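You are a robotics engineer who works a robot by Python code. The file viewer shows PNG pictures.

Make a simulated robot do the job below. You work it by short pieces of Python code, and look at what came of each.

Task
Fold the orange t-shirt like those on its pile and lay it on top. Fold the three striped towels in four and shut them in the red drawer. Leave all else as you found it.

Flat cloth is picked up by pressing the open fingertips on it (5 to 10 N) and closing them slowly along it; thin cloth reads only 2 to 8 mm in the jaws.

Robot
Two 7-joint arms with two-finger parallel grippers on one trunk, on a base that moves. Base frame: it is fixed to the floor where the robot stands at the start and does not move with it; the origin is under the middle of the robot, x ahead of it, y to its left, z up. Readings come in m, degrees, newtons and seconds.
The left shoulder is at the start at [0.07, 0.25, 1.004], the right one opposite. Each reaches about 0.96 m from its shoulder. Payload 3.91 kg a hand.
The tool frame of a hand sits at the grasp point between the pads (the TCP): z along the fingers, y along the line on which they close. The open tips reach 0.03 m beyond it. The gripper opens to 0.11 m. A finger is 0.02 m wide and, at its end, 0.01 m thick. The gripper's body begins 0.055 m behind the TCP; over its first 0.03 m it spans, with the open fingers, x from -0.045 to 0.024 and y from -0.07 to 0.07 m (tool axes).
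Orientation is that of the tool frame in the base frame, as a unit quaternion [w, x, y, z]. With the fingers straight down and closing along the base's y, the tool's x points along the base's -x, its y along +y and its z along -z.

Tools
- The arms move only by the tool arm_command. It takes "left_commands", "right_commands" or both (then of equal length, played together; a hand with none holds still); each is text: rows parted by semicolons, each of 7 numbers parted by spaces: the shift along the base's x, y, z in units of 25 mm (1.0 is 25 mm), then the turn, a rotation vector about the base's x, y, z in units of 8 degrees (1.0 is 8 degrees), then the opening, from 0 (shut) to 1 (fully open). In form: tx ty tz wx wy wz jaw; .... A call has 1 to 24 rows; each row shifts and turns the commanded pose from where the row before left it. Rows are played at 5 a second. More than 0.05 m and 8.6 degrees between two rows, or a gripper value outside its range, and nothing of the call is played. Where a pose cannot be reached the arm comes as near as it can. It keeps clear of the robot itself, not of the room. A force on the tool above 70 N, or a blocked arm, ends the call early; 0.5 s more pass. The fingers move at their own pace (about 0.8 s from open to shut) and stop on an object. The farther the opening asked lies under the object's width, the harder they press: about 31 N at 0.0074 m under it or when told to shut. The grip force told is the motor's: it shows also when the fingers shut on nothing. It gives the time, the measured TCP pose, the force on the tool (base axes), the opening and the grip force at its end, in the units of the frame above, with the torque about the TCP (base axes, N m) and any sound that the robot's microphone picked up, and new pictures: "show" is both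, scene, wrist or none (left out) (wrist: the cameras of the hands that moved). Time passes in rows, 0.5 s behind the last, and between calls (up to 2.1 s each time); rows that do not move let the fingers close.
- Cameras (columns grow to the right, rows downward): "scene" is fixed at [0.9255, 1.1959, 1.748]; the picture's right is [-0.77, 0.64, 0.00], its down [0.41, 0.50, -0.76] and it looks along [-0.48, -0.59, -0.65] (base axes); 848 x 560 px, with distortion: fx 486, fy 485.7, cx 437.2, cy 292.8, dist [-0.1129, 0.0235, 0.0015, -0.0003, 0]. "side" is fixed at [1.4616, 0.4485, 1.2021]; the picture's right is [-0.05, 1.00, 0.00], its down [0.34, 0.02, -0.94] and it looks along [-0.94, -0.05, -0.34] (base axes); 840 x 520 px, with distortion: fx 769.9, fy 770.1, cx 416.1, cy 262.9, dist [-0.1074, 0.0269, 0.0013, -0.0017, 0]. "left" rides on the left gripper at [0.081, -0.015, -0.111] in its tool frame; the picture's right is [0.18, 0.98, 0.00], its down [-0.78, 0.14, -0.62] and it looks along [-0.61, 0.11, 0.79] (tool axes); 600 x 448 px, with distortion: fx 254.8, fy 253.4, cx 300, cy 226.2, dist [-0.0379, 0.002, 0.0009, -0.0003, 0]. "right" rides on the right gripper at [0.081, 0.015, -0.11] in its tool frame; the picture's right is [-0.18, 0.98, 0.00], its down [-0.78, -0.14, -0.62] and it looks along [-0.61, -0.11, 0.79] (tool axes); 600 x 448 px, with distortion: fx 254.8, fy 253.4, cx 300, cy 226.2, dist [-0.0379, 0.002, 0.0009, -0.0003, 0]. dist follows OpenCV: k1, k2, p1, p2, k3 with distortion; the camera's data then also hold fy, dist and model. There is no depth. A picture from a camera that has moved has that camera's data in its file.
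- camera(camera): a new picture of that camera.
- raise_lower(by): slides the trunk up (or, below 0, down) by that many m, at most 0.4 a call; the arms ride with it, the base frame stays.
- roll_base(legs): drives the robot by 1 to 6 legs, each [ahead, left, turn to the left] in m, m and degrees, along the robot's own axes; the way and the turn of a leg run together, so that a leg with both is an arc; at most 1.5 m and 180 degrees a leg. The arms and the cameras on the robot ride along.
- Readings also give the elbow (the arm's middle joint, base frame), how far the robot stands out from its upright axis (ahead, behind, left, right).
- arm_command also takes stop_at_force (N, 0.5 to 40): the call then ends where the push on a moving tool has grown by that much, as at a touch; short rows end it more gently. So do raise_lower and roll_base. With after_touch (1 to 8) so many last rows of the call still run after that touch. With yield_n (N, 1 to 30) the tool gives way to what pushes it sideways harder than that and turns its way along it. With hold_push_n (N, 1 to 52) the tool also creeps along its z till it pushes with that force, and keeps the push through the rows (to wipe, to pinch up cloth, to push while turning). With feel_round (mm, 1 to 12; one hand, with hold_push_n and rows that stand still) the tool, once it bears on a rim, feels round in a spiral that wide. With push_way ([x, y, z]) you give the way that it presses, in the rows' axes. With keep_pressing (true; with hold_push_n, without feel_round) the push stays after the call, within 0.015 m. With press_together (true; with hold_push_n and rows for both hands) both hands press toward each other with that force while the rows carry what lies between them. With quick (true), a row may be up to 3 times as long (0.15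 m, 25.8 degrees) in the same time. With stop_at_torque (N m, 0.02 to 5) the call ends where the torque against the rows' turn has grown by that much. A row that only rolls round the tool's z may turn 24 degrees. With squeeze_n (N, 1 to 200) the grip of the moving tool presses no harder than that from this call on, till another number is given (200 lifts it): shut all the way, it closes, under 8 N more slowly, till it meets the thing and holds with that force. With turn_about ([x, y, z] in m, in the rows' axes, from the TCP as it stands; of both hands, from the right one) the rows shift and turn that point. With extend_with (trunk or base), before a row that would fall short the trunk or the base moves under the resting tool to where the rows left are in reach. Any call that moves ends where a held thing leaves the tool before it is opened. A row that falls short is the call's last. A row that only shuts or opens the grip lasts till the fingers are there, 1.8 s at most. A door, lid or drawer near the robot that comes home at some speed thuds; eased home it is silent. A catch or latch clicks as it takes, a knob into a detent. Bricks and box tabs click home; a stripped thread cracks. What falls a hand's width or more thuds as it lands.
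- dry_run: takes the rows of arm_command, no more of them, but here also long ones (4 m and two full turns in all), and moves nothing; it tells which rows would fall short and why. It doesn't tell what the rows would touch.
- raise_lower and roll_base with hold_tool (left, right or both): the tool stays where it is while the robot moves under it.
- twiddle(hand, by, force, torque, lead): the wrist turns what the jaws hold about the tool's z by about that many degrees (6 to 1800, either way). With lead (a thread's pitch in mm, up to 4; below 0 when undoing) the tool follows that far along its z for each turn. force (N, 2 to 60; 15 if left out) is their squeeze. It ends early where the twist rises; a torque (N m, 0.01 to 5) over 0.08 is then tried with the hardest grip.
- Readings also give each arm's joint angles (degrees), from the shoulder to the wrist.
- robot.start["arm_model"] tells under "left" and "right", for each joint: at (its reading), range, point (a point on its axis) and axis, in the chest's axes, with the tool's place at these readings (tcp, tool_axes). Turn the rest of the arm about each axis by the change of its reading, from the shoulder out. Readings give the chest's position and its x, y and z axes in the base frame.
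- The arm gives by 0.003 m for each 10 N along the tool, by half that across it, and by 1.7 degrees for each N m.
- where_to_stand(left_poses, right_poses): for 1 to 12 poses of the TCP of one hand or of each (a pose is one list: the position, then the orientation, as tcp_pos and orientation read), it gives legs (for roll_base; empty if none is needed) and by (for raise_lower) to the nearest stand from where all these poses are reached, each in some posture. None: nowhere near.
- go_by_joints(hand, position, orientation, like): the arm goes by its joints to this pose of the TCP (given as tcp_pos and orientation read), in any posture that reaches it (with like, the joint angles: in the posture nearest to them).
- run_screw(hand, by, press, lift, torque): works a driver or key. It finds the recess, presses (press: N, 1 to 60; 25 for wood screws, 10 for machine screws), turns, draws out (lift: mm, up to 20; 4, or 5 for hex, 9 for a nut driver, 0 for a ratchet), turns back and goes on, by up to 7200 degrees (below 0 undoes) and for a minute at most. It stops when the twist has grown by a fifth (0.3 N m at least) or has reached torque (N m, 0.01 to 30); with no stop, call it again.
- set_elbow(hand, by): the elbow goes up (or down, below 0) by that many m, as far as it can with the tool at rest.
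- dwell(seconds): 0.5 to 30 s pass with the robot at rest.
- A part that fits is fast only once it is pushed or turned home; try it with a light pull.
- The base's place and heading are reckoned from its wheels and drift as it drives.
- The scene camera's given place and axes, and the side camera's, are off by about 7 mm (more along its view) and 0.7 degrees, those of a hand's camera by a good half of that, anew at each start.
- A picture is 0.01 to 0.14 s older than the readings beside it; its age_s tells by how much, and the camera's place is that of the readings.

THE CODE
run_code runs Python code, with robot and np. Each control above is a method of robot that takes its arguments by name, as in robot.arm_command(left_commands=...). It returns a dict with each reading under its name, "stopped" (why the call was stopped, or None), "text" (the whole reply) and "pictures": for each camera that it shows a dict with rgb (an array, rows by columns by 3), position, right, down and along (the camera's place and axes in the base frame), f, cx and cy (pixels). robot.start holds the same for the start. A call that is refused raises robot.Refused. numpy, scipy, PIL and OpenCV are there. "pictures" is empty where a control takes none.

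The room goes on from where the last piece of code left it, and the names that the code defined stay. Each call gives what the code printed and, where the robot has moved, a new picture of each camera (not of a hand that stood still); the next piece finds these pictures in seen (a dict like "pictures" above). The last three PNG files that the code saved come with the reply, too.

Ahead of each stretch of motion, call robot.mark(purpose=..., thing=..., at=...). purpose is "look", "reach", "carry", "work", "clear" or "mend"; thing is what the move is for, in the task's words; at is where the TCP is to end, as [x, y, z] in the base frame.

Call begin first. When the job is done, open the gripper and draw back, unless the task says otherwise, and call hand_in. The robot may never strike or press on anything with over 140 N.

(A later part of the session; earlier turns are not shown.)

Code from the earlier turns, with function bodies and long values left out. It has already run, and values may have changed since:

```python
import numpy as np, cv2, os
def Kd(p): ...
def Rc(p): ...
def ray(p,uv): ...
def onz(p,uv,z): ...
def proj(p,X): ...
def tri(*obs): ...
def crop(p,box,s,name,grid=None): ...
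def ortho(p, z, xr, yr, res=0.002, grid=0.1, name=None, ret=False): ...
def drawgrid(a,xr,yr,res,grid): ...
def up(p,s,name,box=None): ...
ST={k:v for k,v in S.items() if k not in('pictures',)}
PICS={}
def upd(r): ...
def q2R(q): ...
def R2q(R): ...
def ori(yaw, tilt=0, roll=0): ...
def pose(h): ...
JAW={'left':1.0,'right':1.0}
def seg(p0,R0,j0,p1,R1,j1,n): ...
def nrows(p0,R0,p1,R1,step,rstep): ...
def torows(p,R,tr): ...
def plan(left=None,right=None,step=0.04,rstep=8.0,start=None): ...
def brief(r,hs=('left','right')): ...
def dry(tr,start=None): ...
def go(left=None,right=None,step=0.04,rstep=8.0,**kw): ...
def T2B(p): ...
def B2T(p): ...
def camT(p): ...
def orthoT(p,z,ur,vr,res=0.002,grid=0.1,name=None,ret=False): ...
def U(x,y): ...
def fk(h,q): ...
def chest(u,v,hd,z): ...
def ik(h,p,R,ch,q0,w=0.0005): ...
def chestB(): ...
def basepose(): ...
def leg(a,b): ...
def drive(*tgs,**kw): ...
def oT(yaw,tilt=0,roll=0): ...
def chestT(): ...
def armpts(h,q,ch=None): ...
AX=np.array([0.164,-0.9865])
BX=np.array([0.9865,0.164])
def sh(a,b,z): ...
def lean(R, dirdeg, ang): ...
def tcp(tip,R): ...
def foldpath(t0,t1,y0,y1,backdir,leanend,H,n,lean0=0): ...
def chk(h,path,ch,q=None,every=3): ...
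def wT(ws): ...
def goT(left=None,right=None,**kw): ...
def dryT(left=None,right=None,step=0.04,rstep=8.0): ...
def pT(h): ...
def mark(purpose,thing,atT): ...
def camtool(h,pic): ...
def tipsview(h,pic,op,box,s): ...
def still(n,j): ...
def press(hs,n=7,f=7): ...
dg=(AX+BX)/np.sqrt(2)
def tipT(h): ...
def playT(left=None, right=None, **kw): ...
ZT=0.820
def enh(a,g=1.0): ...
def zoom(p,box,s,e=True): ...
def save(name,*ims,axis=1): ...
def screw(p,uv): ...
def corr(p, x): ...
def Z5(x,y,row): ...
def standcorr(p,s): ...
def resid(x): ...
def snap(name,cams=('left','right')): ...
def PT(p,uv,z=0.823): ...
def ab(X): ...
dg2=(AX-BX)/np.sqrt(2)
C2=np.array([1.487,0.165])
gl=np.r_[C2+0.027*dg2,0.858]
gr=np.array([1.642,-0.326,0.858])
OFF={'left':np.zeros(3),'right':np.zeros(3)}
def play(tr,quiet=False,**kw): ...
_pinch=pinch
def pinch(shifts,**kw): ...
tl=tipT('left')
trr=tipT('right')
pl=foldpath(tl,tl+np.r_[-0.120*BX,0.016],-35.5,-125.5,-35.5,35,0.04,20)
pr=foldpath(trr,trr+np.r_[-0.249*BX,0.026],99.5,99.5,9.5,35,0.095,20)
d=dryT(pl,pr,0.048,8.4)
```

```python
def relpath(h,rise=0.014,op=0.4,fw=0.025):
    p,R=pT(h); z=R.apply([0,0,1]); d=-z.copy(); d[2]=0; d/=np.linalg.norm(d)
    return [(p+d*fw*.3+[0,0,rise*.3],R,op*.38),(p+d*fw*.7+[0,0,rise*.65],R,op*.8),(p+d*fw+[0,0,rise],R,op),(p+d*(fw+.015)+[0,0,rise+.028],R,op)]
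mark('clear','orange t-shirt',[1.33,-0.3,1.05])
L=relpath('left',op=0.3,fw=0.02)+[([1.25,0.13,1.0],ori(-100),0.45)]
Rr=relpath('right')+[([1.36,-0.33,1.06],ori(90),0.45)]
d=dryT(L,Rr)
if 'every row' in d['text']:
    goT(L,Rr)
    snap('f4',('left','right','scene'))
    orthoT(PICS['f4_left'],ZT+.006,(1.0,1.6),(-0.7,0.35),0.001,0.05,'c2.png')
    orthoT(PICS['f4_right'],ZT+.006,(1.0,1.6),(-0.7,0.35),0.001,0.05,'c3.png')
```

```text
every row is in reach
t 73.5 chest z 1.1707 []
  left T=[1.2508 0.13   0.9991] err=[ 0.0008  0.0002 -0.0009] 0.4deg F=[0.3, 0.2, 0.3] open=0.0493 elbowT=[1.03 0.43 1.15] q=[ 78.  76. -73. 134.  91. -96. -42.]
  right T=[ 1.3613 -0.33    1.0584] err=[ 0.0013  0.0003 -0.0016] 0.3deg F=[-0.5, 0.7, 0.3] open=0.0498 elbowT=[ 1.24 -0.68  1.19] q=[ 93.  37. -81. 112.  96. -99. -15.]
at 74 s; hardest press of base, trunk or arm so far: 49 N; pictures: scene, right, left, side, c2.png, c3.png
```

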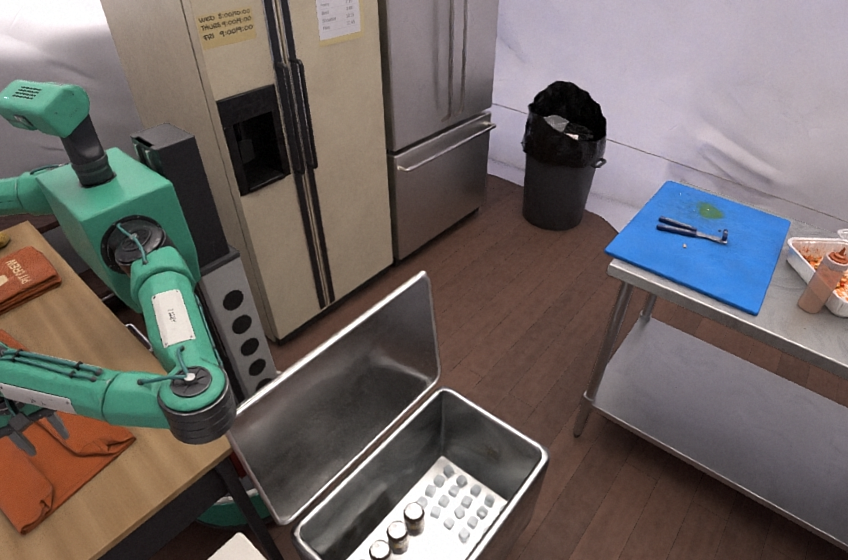

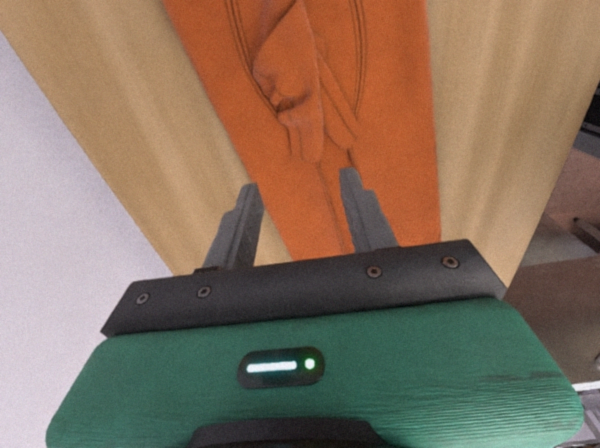

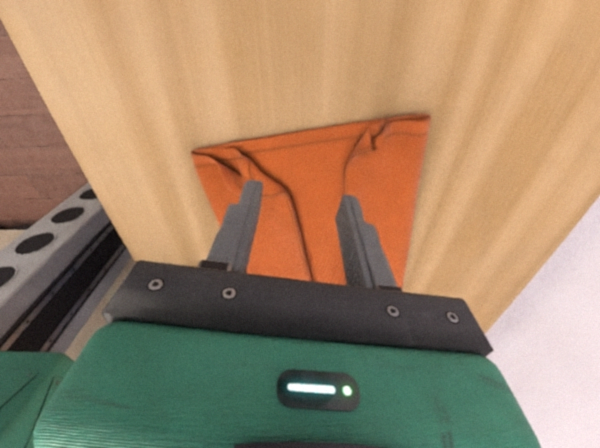

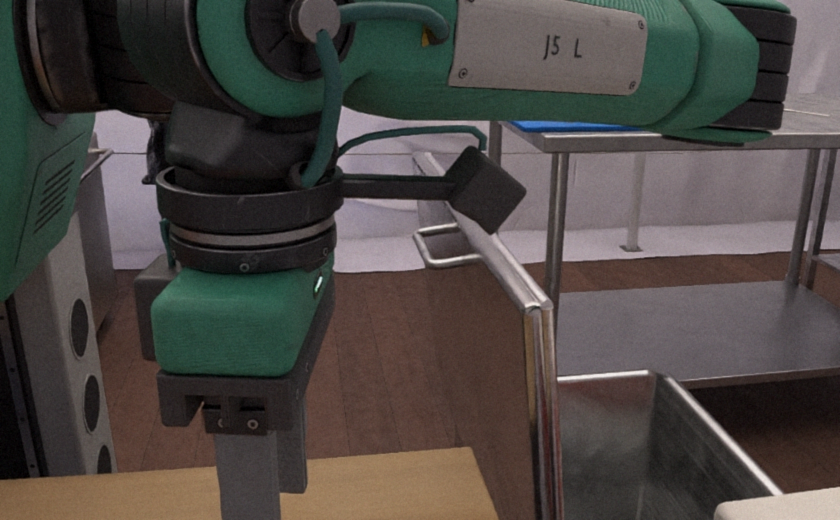

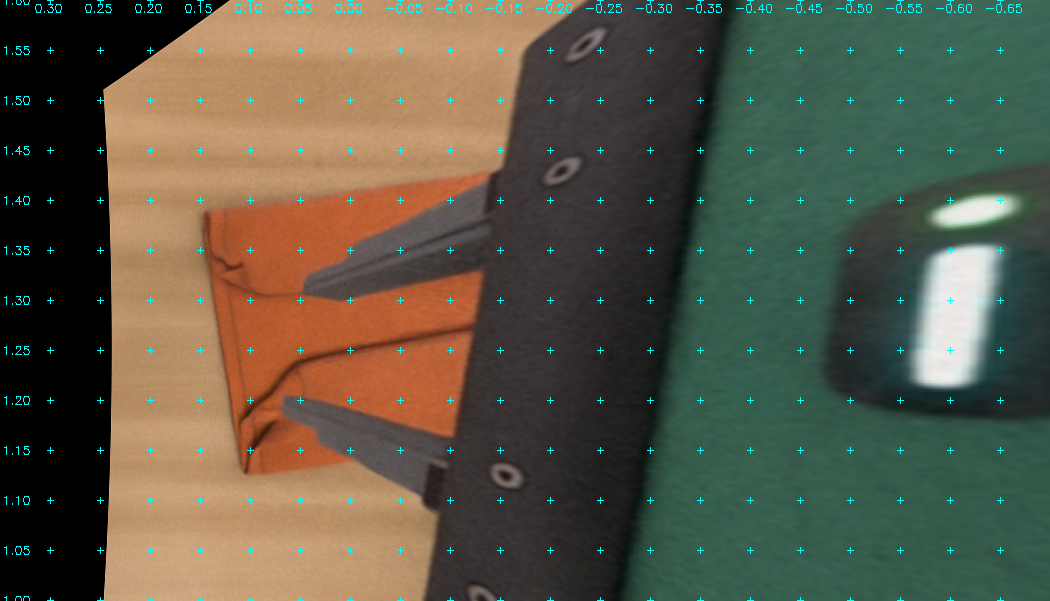

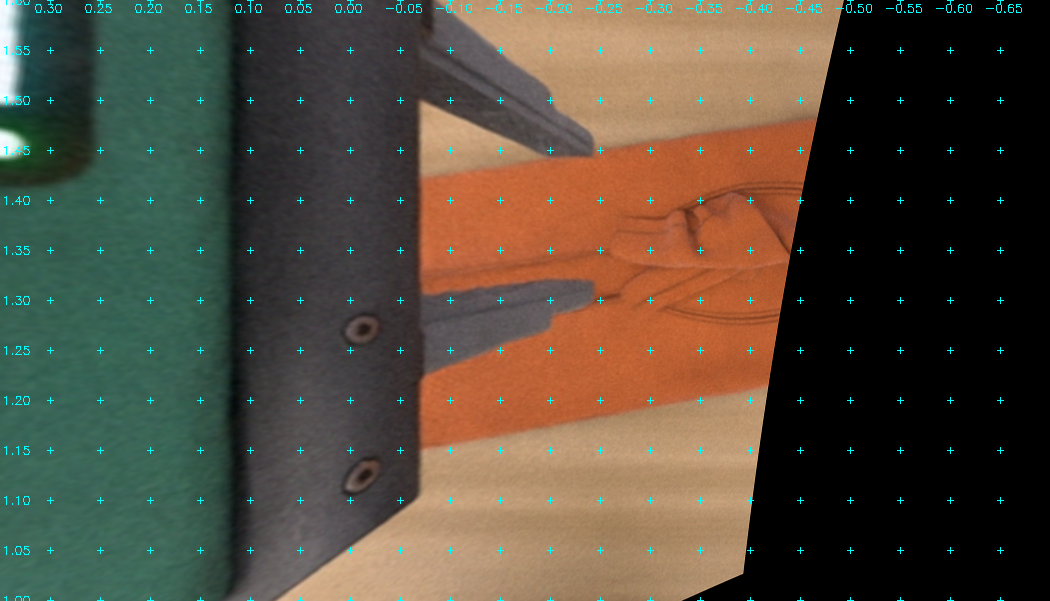

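```python
save('c1.png',zoom(PICS['f4_right'],(220,0,390,185),5))
save('c2.png',zoom(PICS['f4_left'],(180,100,440,200),4.5))
save('c3.png',zoom(PICS['f3_right'],(220,20,400,260),4))
```

```text
at 74 s; hardest press of base, trunk or arm so far: 49 N; pictures: c1.png, c2.png, c3.png
```

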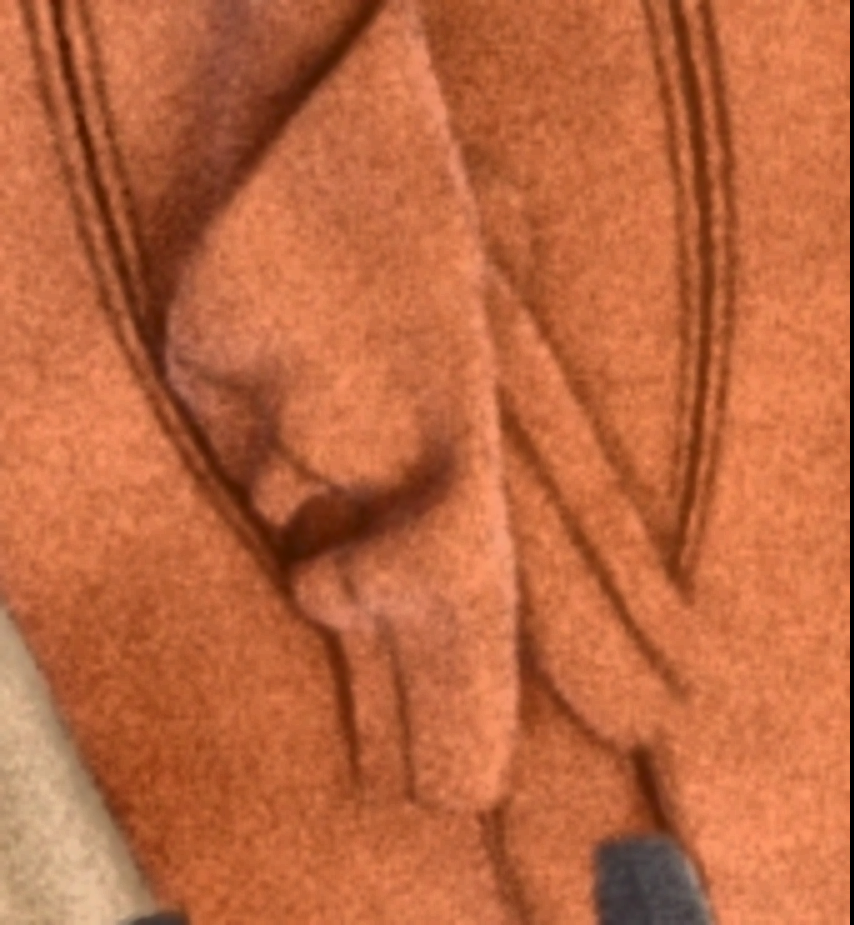

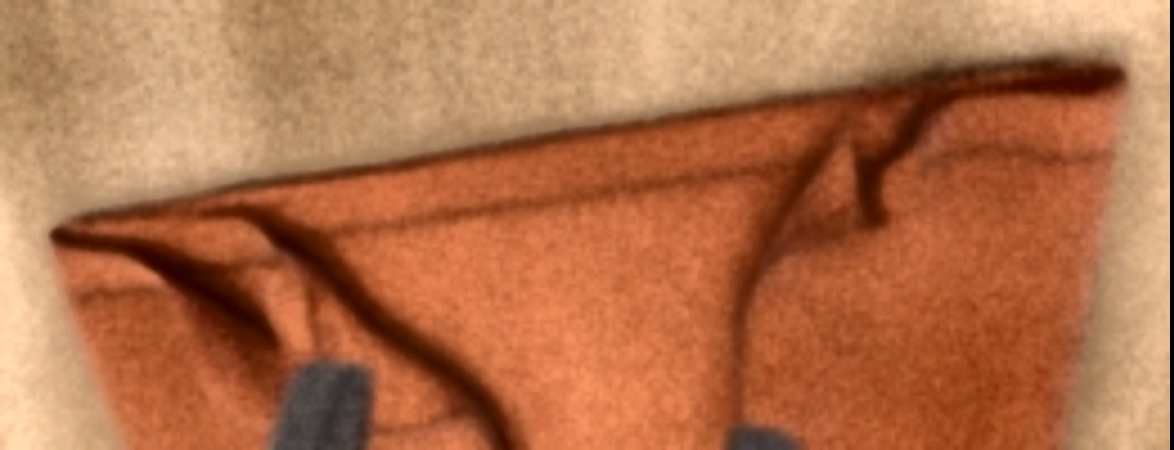

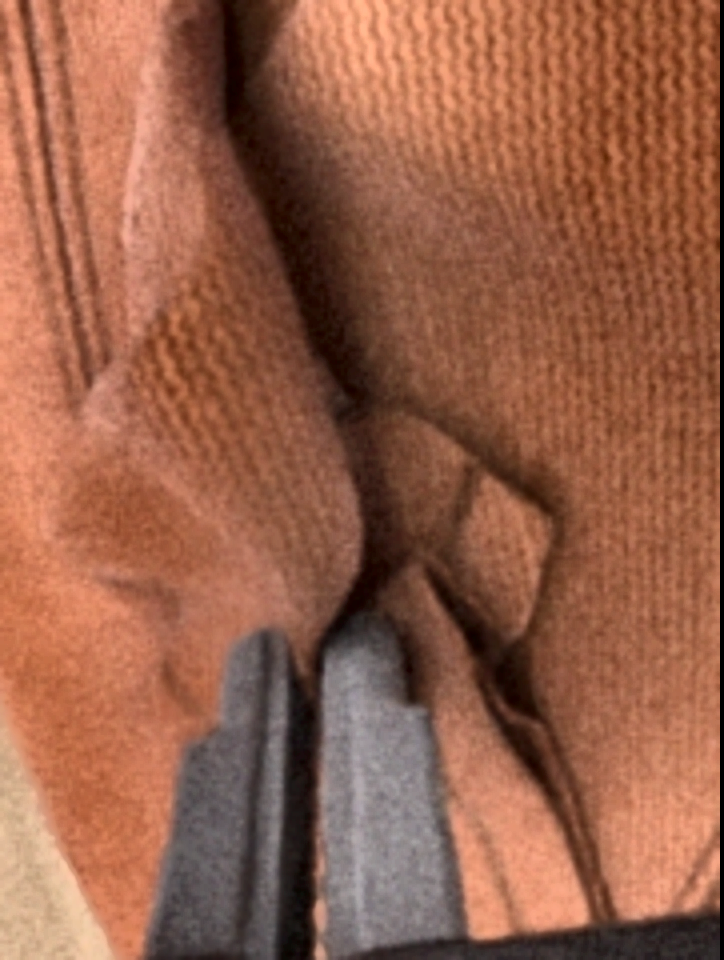

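```python
def segdist(a0,a1,b0,b1):
    s=np.linspace(0,1,25)[:,None]; A=a0+(a1-a0)*s; B=b0+(b1-b0)*s; return np.linalg.norm(A[:,None]-B[None],axis=2).min()
def armsegs(h,q,ch):
    p,R,pts=fk(h,q); f=lambda x: ch[1]@x+ch[0]; t=lambda x: f(p+R@np.array(x))
    return [(f(pts[1]),f(pts[3]),.055,'upper'),(f(pts[3]),f(pts[5]),.05,'fore'),(f(pts[5]),t([0,0,-.11]),.048,'wrist'),(t([-.01,-.055,-.08]),t([-.01,.055,-.08]),.033,'body'),(t([.03,0,-.125]),t([.09,0,-.12]),.022,'cam'),(t([0,0,-.05]),t([0,0,.025]),.015,'fingers')]
def chk2(pl,pr,ch,every=4,q=None):
    ql,qr=q if q else (ST['left_joint angles'],ST['right_joint angles'])
    for i,(a,b) in enumerate(zip(pl,pr)):
        if i%every and i!=len(pl)-1: continue
        ql,e1,r1,el1=ik('left',a[0],a[1],ch,ql,0.002); qr,e2,r2,el2=ik('right',b[0],b[1],ch,qr,0.002)
        m=min((segdist(x[0],x[1],y[0],y[1])-x[2]-y[2],x[3],y[3]) for x in armsegs('left',ql,ch) for y in armsegs('right',qr,ch))
        print(i,'L',round(e1,3),round(r1),ql.round(0),el1.round(2),'R',round(e2,3),round(r2),qr.round(0),el2.round(2),'gap',round(m[0],3),m[1:])
    return ql,qr
fl=PICS['f4_left']
Cn=PT(fl,(191.5,152),.825)[:2]; Cf=PT(fl,(430,116),.825)[:2]; print(Cn,Cf,ab(Cn),ab(Cf))
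W=0.048
en=Cn+W*dg; ef=Cf+W*dg2
MOVE=0.60
pl=foldpath(np.r_[en,.826],np.r_[en+MOVE*AX,.84],54.5,-35.5,54.5,0,0.2,24)
pr=foldpath(np.r_[ef,.826],np.r_[ef+MOVE*AX,.84],-35.5,54.5,144.5,0,0.2,24)
chk2(pl,pr,chest(0.85,-0.29,20,1.2),q=([75,60,-85,125,80,-85,100],[80,10,-85,50,85,-85,100]))
```

```text
[1.1269 0.1043] [1.3897 0.1447] [ 0.0002 -0.1248] [0.0035 0.1411]
0 L 0.0 0 [ 70.  57. -90. 128.  71. -83. 103.] [0.93 0.35 1.12] R 0.0 0 [ 77. -14. -91.  50.  79. -84. 117.] [ 1.31 -0.26  1.11] gap 0.061 ('body', 'body')
4 L 0.0 0 [ 80.  49. -85. 132.  84. -93.  99.] [0.99 0.34 1.15] R 0.0 0 [ 84.  -3. -87.  69.  84. -91. 108.] [ 1.36 -0.33  1.16] gap 0.053 ('wrist', 'cam')
8 L 0.0 0 [ 87.  27. -81. 128.  93. -97. 101.] [1.12 0.25 1.19] R 0.0 0 [ 88.  15. -83.  89.  88. -97.  96.] [ 1.4  -0.45  1.19] gap 0.041 ('wrist', 'cam')
12 L 0.0 0 [ 90.   3. -82. 113.  93. -97.  96.] [1.21 0.11 1.2 ] R 0.0 0 [ 88.  37. -80. 105.  91. -99.  76.] [ 1.39 -0.59  1.2 ] gap 0.039 ('wrist', 'cam')
16 L 0.0 0 [ 88. -17. -87.  94.  89. -94.  82.] [ 1.23 -0.03  1.19] R 0.0 0 [ 85.  57. -81. 113.  89. -95.  48.] [ 1.33 -0.72  1.18] gap 0.047 ('wrist', 'cam')
20 L 0.034 9 [ 75. -21. -90.  87.  75. -85.  63.] [ 1.22 -0.06  1.11] R 0.0 0 [ 78.  69. -86. 113.  83. -86.  21.] [ 1.28 -0.79  1.17] gap 0.074 ('body', 'body')
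23 L 0.043 12 [ 60. -21. -90.  83.  60. -85.  47.] [ 1.18 -0.07  1.02] R 0.0 0 [ 72.  69. -90. 109.  78. -77.   7.] [ 1.27 -0.79  1.15] gap 0.065 ('body', 'body')
at 74 s; hardest press of base, trunk or arm so far: 49 N; pictures: none, as the robot has not moved
```

```python
def score(pl,pr,ch,idx,q):
    ql,qr=q; E=0;G=9;ml=99
    for i in idx:
        ql,e1,r1,el1=ik('left',pl[i][0],pl[i][1],ch,ql,0.002); qr,e2,r2,el2=ik('right',pr[i][0],pr[i][1],ch,qr,0.002)
        E=max(E,e1,e2); G=min(G,min(segdist(x[0],x[1],y[0],y[1])-x[2]-y[2] for x in armsegs('left',ql,ch) for y in armsegs('right',qr,ch)))
        ml=min(ml,ql[1]+23,qr[1]+23,144-ql[3],144-qr[3],ql[3],qr[3])
    return round(E,3),round(G,3),round(ml)
for u in(0.80,0.85):
  for v in(-0.24,-0.30,-0.35):
    for hd in(0,7,14):
        print(u,v,hd,score(pl,pr,chest(u,v,hd,1.2),[0,8,16,23],([75,60,-85,125,80,-85,100],[80,10,-85,50,85,-85,100])))
```

```text
0.8 -0.24 0 (np.float64(0.044), np.float64(0.01), 2)
0.8 -0.24 7 (np.float64(0.026), np.float64(0.041), 2)
0.8 -0.24 14 (np.float64(0.053), np.float64(0.041), 2)
0.8 -0.3 0 (np.float64(0.077), np.float64(0.007), 2)
0.8 -0.3 7 (np.float64(0.047), np.float64(0.022), 2)
0.8 -0.3 14 (np.float64(0.022), np.float64(0.041), 2)
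0.8 -0.35 0 (np.float64(0.107), np.float64(0.022), 2)
0.8 -0.35 7 (np.float64(0.075), np.float64(0.009), 2)
0.8 -0.35 14 (np.float64(0.045), np.float64(0.024), 2)
0.85 -0.24 0 (np.float64(0.037), np.float64(0.025), 2)
0.85 -0.24 7 (np.float64(0.023), np.float64(0.041), 2)
0.85 -0.24 14 (np.float64(0.049), np.float64(0.041), 2)
0.85 -0.3 0 (np.float64(0.07), np.float64(0.015), 2)
0.85 -0.3 7 (np.float64(0.04), np.float64(0.031), 2)
0.85 -0.3 14 (np.float64(0.017), np.float64(0.041), 2)
0.85 -0.35 0 (np.float64(0.1), np.float64(0.025), 2)
0.85 -0.35 7 (np.float64(0.068), np.float64(0.018), 2)
0.85 -0.35 14 (np.float64(0.039), np.float64(0.034), 2)
at 74 s; hardest press of base, trunk or arm so far: 49 N; pictures: none, as the robot has not moved
```

```python
q0=([75,60,-85,125,80,-85,100],[80,10,-85,50,85,-85,100])
for st in[(0.80,-0.18,8),(0.81,-0.19,8),(0.81,-0.19,10)]:
    e=(st[0]+0.164*.17,st[1]-.9865*.17,st[2])
    print(st,score(pl,pr,chest(*st,1.2),[0,5,10],q0),e,score(pl,pr,chest(*e,1.2),[14,19,23],q0))
chk2(pl[:11],pr[:11],chest(0.81,-0.19,8,1.2),5,q0);chk2(pl[14:],pr[14:],chest(0.838,-0.358,8,1.2),3,q0)
```

```text
(0.8, -0.18, 8) (np.float64(0.0), np.float64(0.038), 9) (0.8278800000000001, -0.34770500000000004, 8) (np.float64(0.0), np.float64(0.042), 9)
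(0.81, -0.19, 8) (np.float64(0.0), np.float64(0.038), 8) (0.8378800000000001, -0.35770500000000005, 8) (np.float64(0.0), np.float64(0.042), 11)
(0.81, -0.19, 10) (np.float64(0.0), np.float64(0.038), 11) (0.8378800000000001, -0.35770500000000005, 10) (np.float64(0.0), np.float64(0.042), 9)
0 L 0.0 0 [ 68.  55. -90. 133.  68. -85. 121.] [1.03 0.41 1.11] R 0.0 0 [ 77. -15. -92.  54.  79. -84. 109.] [ 1.26 -0.25  1.11] gap 0.061 ('body', 'body')
5 L 0.0 0 [ 81.  40. -82. 133.  86. -96. 116.] [1.12 0.35 1.15] R 0.0 0 [ 86.  -1. -86.  73.  85. -93.  95.] [ 1.31 -0.34  1.17] gap 0.049 ('wrist', 'cam')
10 L 0.0 0 [ 88.  11. -80. 116.  92. -99. 109.] [1.23 0.18 1.19] R 0.0 0 [ 89.  22. -82.  92.  90. -98.  72.] [ 1.31 -0.51  1.2 ] gap 0.038 ('wrist', 'cam')
0 L 0.0 0 [ 89.  14. -82. 118.  92. -97.  94.] [1.25 0.03 1.2 ] R 0.0 0 [ 89.  20. -83.  91.  89. -97.  58.] [ 1.34 -0.66  1.2 ] gap 0.042 ('wrist', 'cam')
3 L 0.0 0 [ 86.   0. -87. 105.  87. -94.  83.] [ 1.27 -0.06  1.18] R 0.0 0 [ 86.  33. -85.  97.  87. -93.  40.] [ 1.31 -0.74  1.18] gap 0.051 ('wrist', 'cam')
6 L 0.0 0 [ 82.  -9. -93.  94.  82. -89.  70.] [ 1.27 -0.12  1.15] R 0.0 0 [ 81.  41. -88.  98.  83. -88.  23.] [ 1.29 -0.79  1.15] gap 0.061 ('fore', 'fore')
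9 L 0.0 0 [ 77. -12. -99.  86.  78. -83.  57.] [ 1.26 -0.15  1.11] R 0.0 0 [ 76.  42. -91.  96.  78. -81.   8.] [ 1.28 -0.8   1.12] gap 0.055 ('body', 'body')
at 74 s; hardest press of base, trunk or arm so far: 49 N; pictures: none, as the robot has not moved
```

```python
gl=np.r_[Cn+0.027*dg,0.895]; gr=np.r_[Cf+0.027*dg2,0.895]
mark('reach','orange t-shirt',gr)
drive((0.80,-0.18,9))
pL,RL=pT('left'); pR,RR=pT('right'); print(pL,pR)
L=[([1.13,0.13,0.99],ori(-15),0.05/0.11),(gl,ori(54.5))]; Rr=[([1.37,-0.02,0.99],ori(30),0.05/0.11),(gr,ori(-35.5))]
d=dryT(L,Rr)
if 'every row' in d['text']:
    goT(L,Rr)
    snap('h6')
    save('c1.png',orthoT(PICS['h6_left'],.826,(1.06,1.26),(0.0,0.2),0.0004,0.02),orthoT(PICS['h6_right'],.826,(1.26,1.46),(0.02,0.22),0.0004,0.02))
```

```text
legs [[-0.044, 0.0277, 9.4]] stopped None now [ 0.797 -0.175  9.3  ]
[1.1437 0.2173 0.9994] [ 1.3276 -0.2187  1.0594]
every row is in reach
t 79.8 chest z 1.1709 []
  left T=[1.1483 0.0886 0.896 ] err=[-0.0005 -0.0002  0.001 ] 0.3deg F=[0.2, 0.0, 0.4] open=0.0493 elbowT=[1.   0.43 1.08] q=[ 67.  55. -81. 136.  74. -93. 125.]
  right T=[1.3738 0.1218 0.8953] err=[ 0.     -0.001   0.0003] 0.1deg F=[-0.4, 0.2, 0.4] open=0.0498 elbowT=[ 1.26 -0.23  1.11] q=[ 81. -14. -90.  52.  82. -86. 112.]
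at 80 s; hardest press of base, trunk or arm so far: 49 N; pictures: scene, right, left, side, c1.png
```

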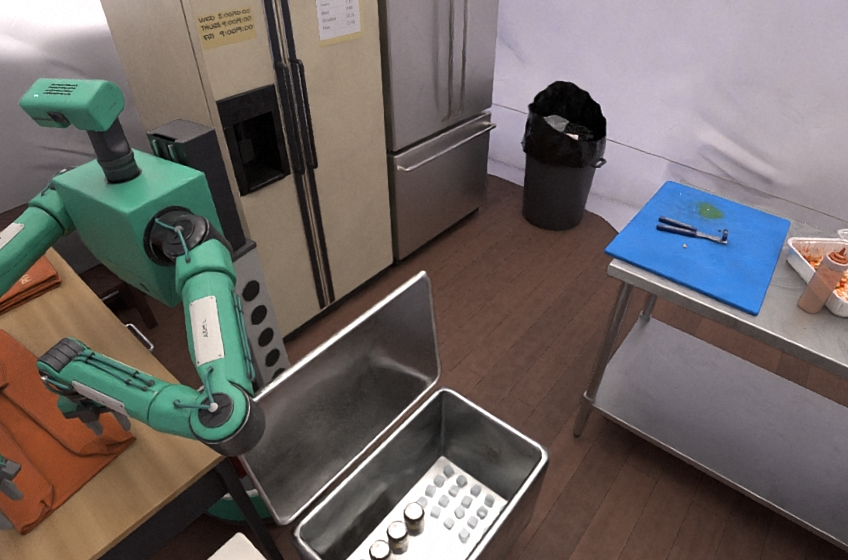

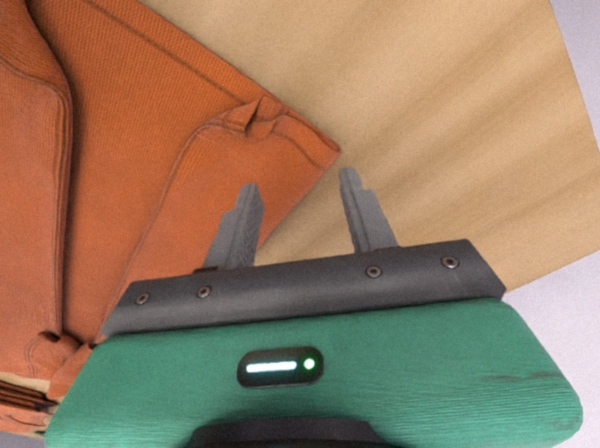

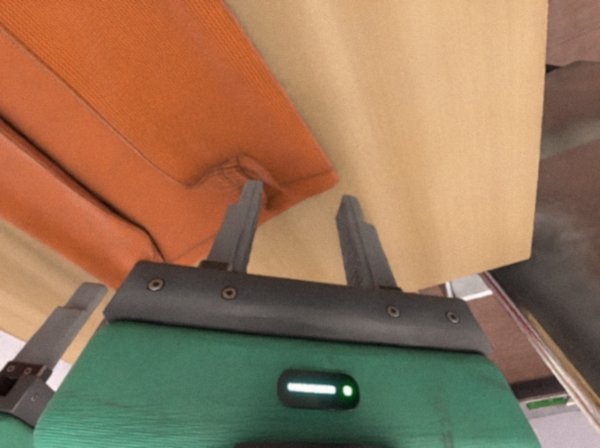

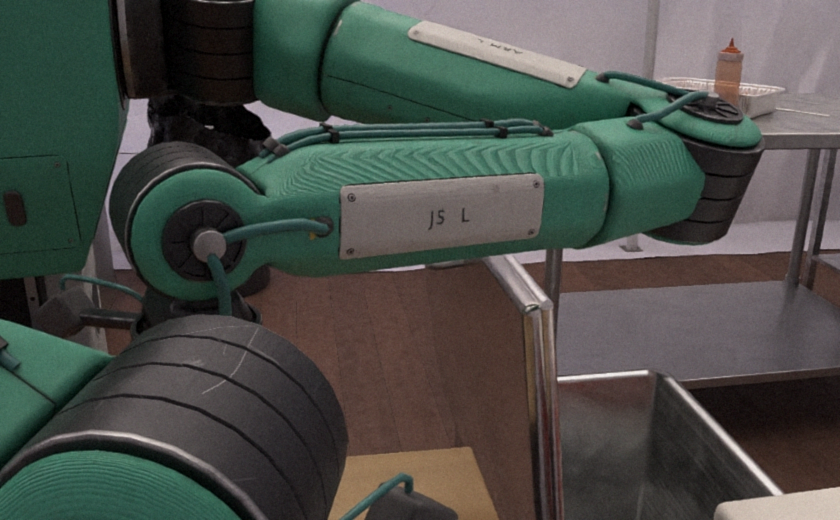

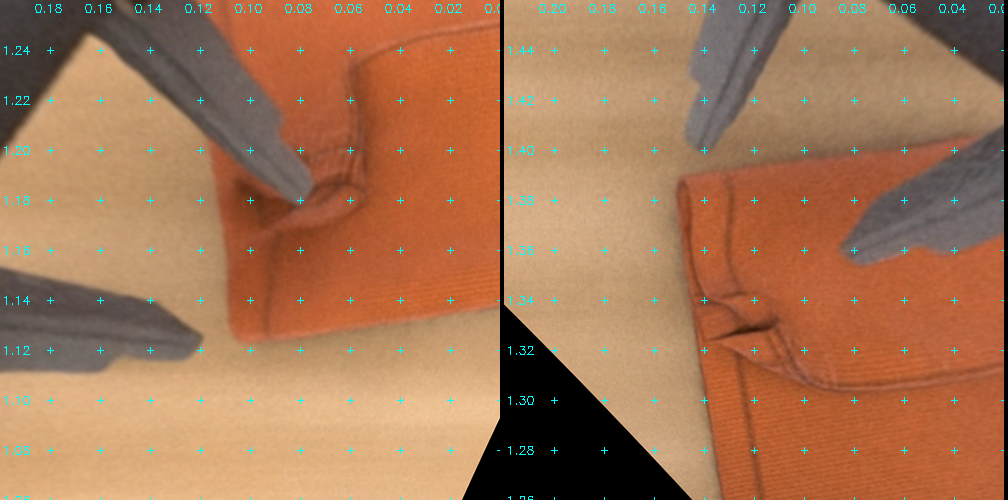

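```python
Cn=np.array([1.124,0.107]); Cf=np.array([1.390,0.149])
gl=np.r_[Cn+0.029*dg,0.860]; gr=np.r_[Cf+0.029*dg2,0.861]
mark('reach','orange t-shirt',gr)
goT([(gl,ori(54.5))],[(gr,ori(-35.5))],step=0.02)
r=pinch({'left':0.025*dg,'right':0.025*dg2},n=8,pre=5,f=8)
snap('p5')
save('c1.png',zoom(PICS['p5_left'],(200,90,400,290),3),zoom(PICS['p5_right'],(200,90,400,290),3))
```

```text
t 80.7 chest z 1.171 []
  left T=[1.1478 0.0899 0.8603] err=[ 0.0002 -0.0002  0.0003] 0.1deg F=[0.3, 0.3, 0.3] open=0.0493 elbowT=[1.   0.43 1.06] q=[ 63.  55. -83. 134.  68. -90. 124.]
  right T=[1.3735 0.1254 0.8611] err=[0.0004 0.0001 0.0001] 0.1deg F=[0.1, 0.1, 0.6] open=0.0498 elbowT=[ 1.26 -0.23  1.09] q=[ 78. -16. -91.  50.  80. -84. 110.]
t=84.0 stopped=None
  left: p=[1.1306, 0.2994, 0.8533] F=[-1.4, 1.1, 7.4] open=0.006 grip=4.7 elbow=[0.9189, 0.602, 1.0511] q=[62.7, 50.9, -82.9, 130.8, 67.3, -90.5, 124.0]
  right: p=[1.3128, 0.3657, 0.8563] F=[0.1, 2.5, 8.2] open=0.007 grip=8.2 elbow=[1.2921, -0.005, 1.087] q=[77.5, -11.5, -91.1, 57.8, 78.7, -84.5, 114.6]
  T left [1.1671 0.0761 0.8533]
  T right [1.3586 0.1061 0.8563]
at 84 s; hardest press of base, trunk or arm so far: 49 N; pictures: scene, right, left, side, c1.png
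```

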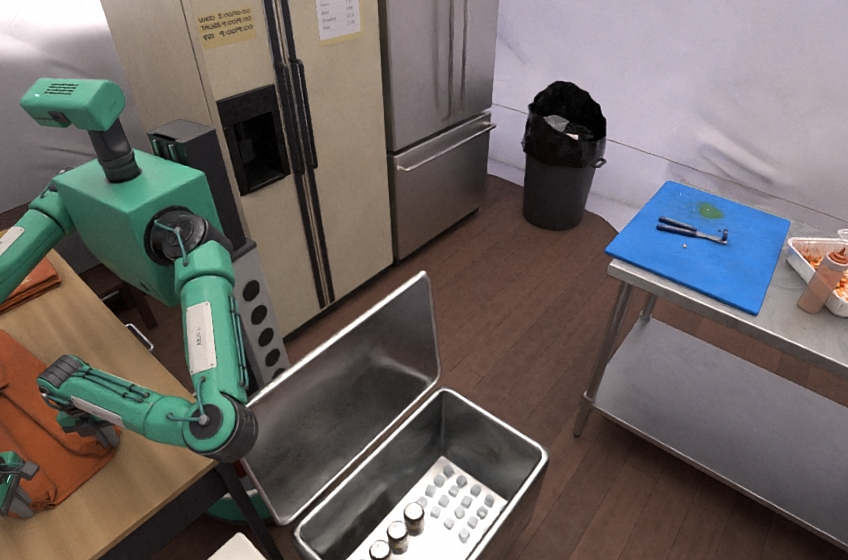

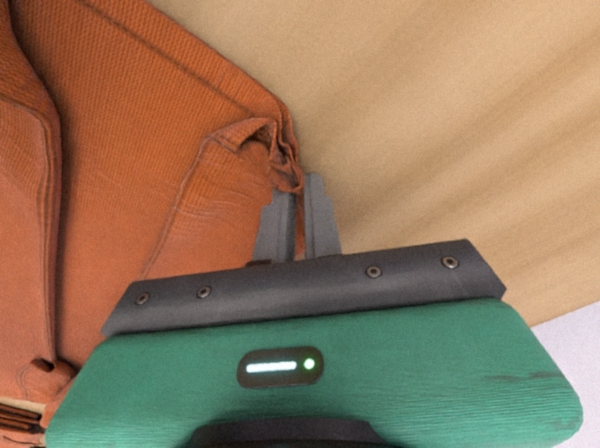

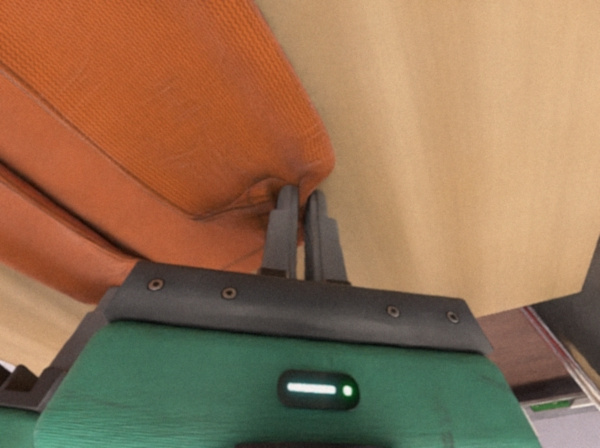

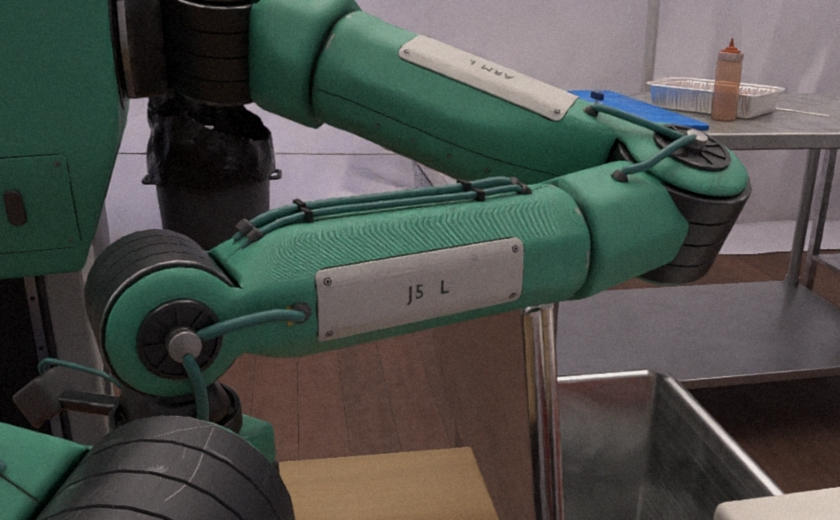

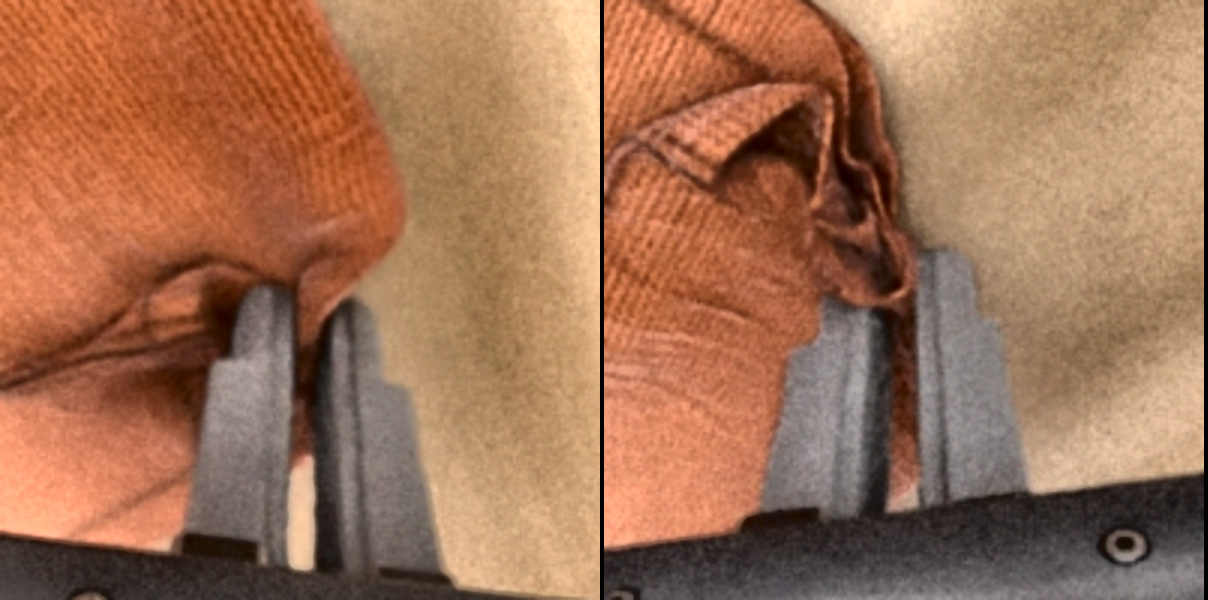

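```python
tl=tipT('left'); trr=tipT('right'); TL0,TR0=tl.copy(),trr.copy()
def quarter(t0,dvec,H,y0,y1,n,up=True,zend=0):
    out=[]
    for k in range(1,n+1):
        s=k/n; th=np.pi/2*s
        if up: tip=t0+np.r_[dvec*(1-np.cos(th)),H*np.sin(th)]
        else: tip=t0+np.r_[dvec*np.sin(th),-H*(1-np.cos(th))]
        R=ori(y0+(y1-y0)*s); out.append((tcp(tip,R),R))
    return out
pl=[(None,None)]*2+quarter(tl,0.215*AX,0.19,54.5,9.5,14); pr=[(None,None)]*2+quarter(trr,0.215*AX,0.187,-35.5,9.5,14)
mark('work','orange t-shirt',pr[-1][0]+np.r_[0.17*AX,0])
d=dryT(pl,pr,0.048,8.4)
if 'every row' in d['text']:
    r=playT(pl,pr); print(r['left_gripper_force'],r['right_gripper_force'])
    if min(r['left_opening'],r['right_opening'])>0.003:
        b=basepose(); drive((b[0]+0.17*AX[0],b[1]+0.17*AX[1],b[2]))
        print(pT('left')[0],pT('right')[0])
    snap('f5',('left','right','scene'))
    orthoT(PICS['f5_left'],ZT+.006,(1.0,1.6),(-0.8,0.2),0.001,0.05,'c2.png')
    orthoT(PICS['f5_right'],ZT+.006,(1.0,1.6),(-0.8,0.2),0.001,0.05,'c3.png')
```

```text
every row is in reach
t 87.8 chest z 1.1686 []
  left T=[ 1.203  -0.1366  1.0443] err=[ 0.0006 -0.0006  0.001 ] 0.3deg F=[0.6, 0.2, 0.3] open=0.006 elbowT=[1.2  0.23 1.18] q=[ 91.  15. -80. 118.  95. -99. 103.]
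  right T=[ 1.3936 -0.1069  1.0425] err=[-0.0002 -0.0009 -0.0008] 0.3deg F=[-0.2, 0.4, -0.4] open=0.0066 elbowT=[ 1.31 -0.46  1.18] q=[ 91.  20. -81.  90.  90. -99.  71.]
4.3 5.8
legs [[0.0004, -0.17, 0.0]] stopped None now [ 0.825 -0.348  8.9  ]
[ 1.2311 -0.3093  1.0445] [ 1.4228 -0.2801  1.0427]
at 91 s; hardest press of base, trunk or arm so far: 49 N; pictures: scene, right, left, side, c2.png, c3.png
```

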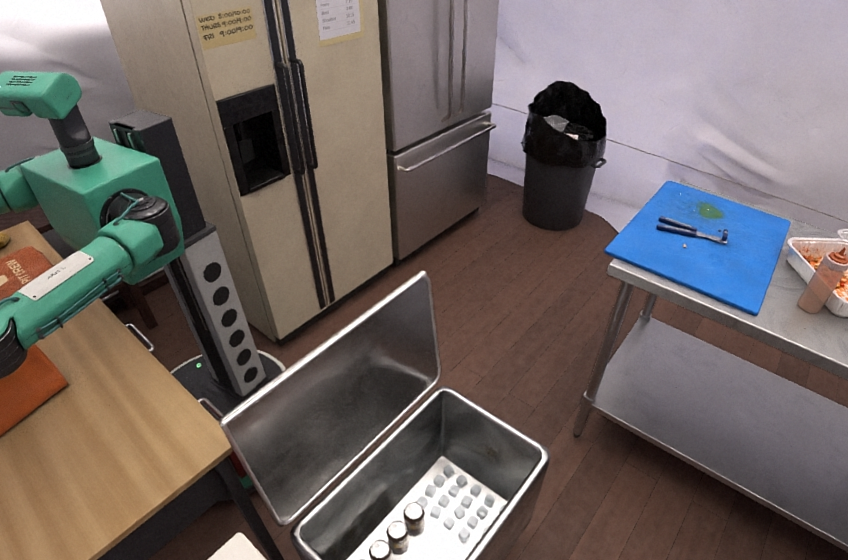

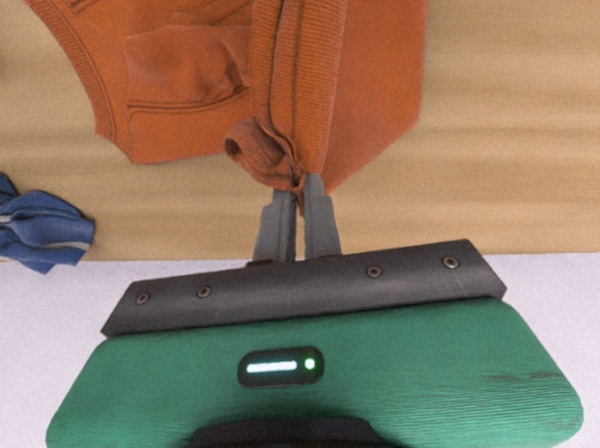

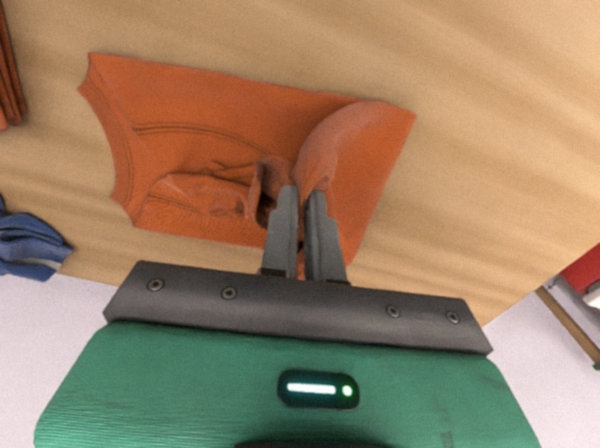

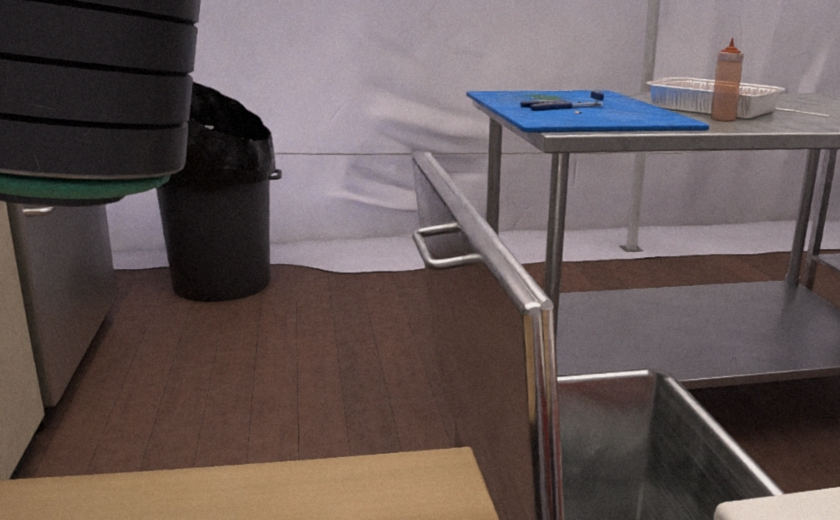

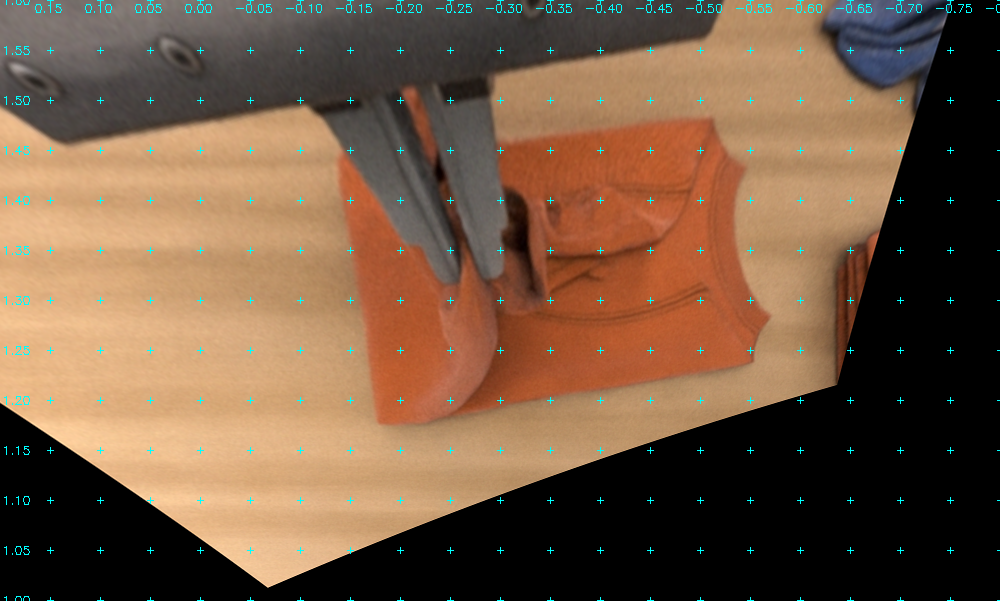

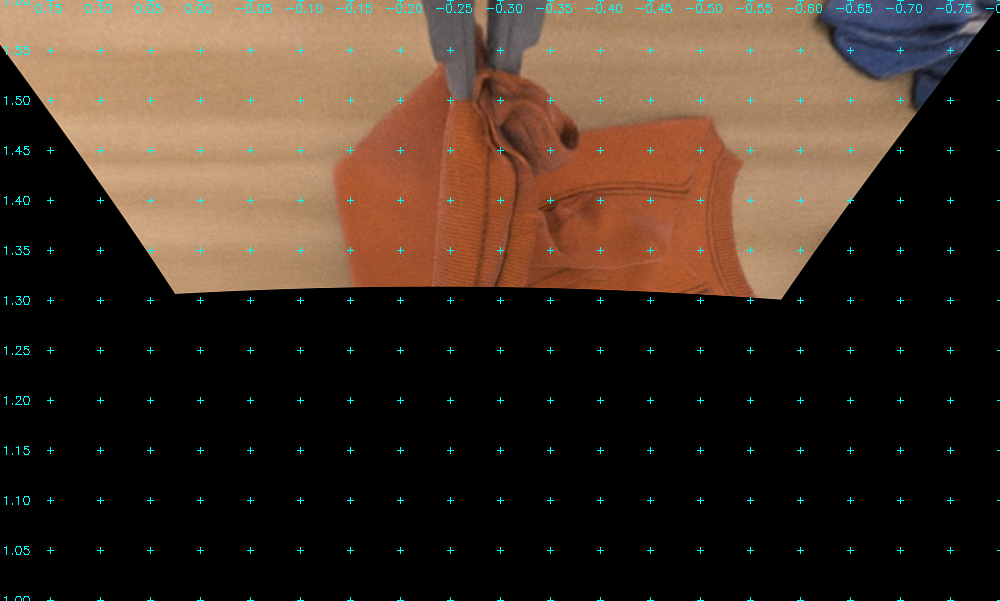

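```python
tl=tipT('left'); trr=tipT('right')
el=sh(0.640,-0.090,0.843); er=sh(0.640,0.100,0.845)
pl=quarter(tl,(el-tl)[:2],tl[2]-el[2],9.5,-35.5,14,up=False); pr=quarter(trr,(er-trr)[:2],trr[2]-er[2],9.5,54.5,14,up=False)
mark('work','orange t-shirt',pr[-1][0])
d=dryT(pl,pr,0.048,8.4)
if 'every row' in d['text']:
    r=playT(pl,pr); print(r['left_gripper_force'],r['right_gripper_force'])
    snap('f6',('left','right','scene'))
    save('c1.png',zoom(PICS['f6_left'],(130,0,470,290),2),zoom(PICS['f6_right'],(130,0,470,290),2))
    orthoT(PICS['f6_left'],ZT+.01,(1.1,1.6),(-0.7,-0.1),0.0007,0.05,'c2.png')
    orthoT(PICS['f6_scene'],ZT+.01,(1.0,1.5),(-0.7,-0.1),0.0007,0.05,'c3.png')
```

```text
every row is in reach
t 93.8 chest z 1.1683 []
  left T=[ 1.2659 -0.5204  0.8723] err=[-0.0004  0.0006 -0.0007] 0.4deg F=[0.3, 0.2, 0.7] open=0.0058 elbowT=[ 1.25 -0.15  1.1 ] q=[ 79. -15. -96.  84.  80. -86.  55.]
  right T=[ 1.4533 -0.4891  0.8745] err=[-0.0004  0.0007 -0.0005] 0.0deg F=[-0.2, 0.8, 0.3] open=0.0065 elbowT=[ 1.26 -0.81  1.1 ] q=[ 77.  46. -87.  99.  80. -85.   8.]
3.8 5.7
at 94 s; hardest press of base, trunk or arm so far: 49 N; pictures: scene, right, left, side, c1.png, c2.png, c3.png
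```

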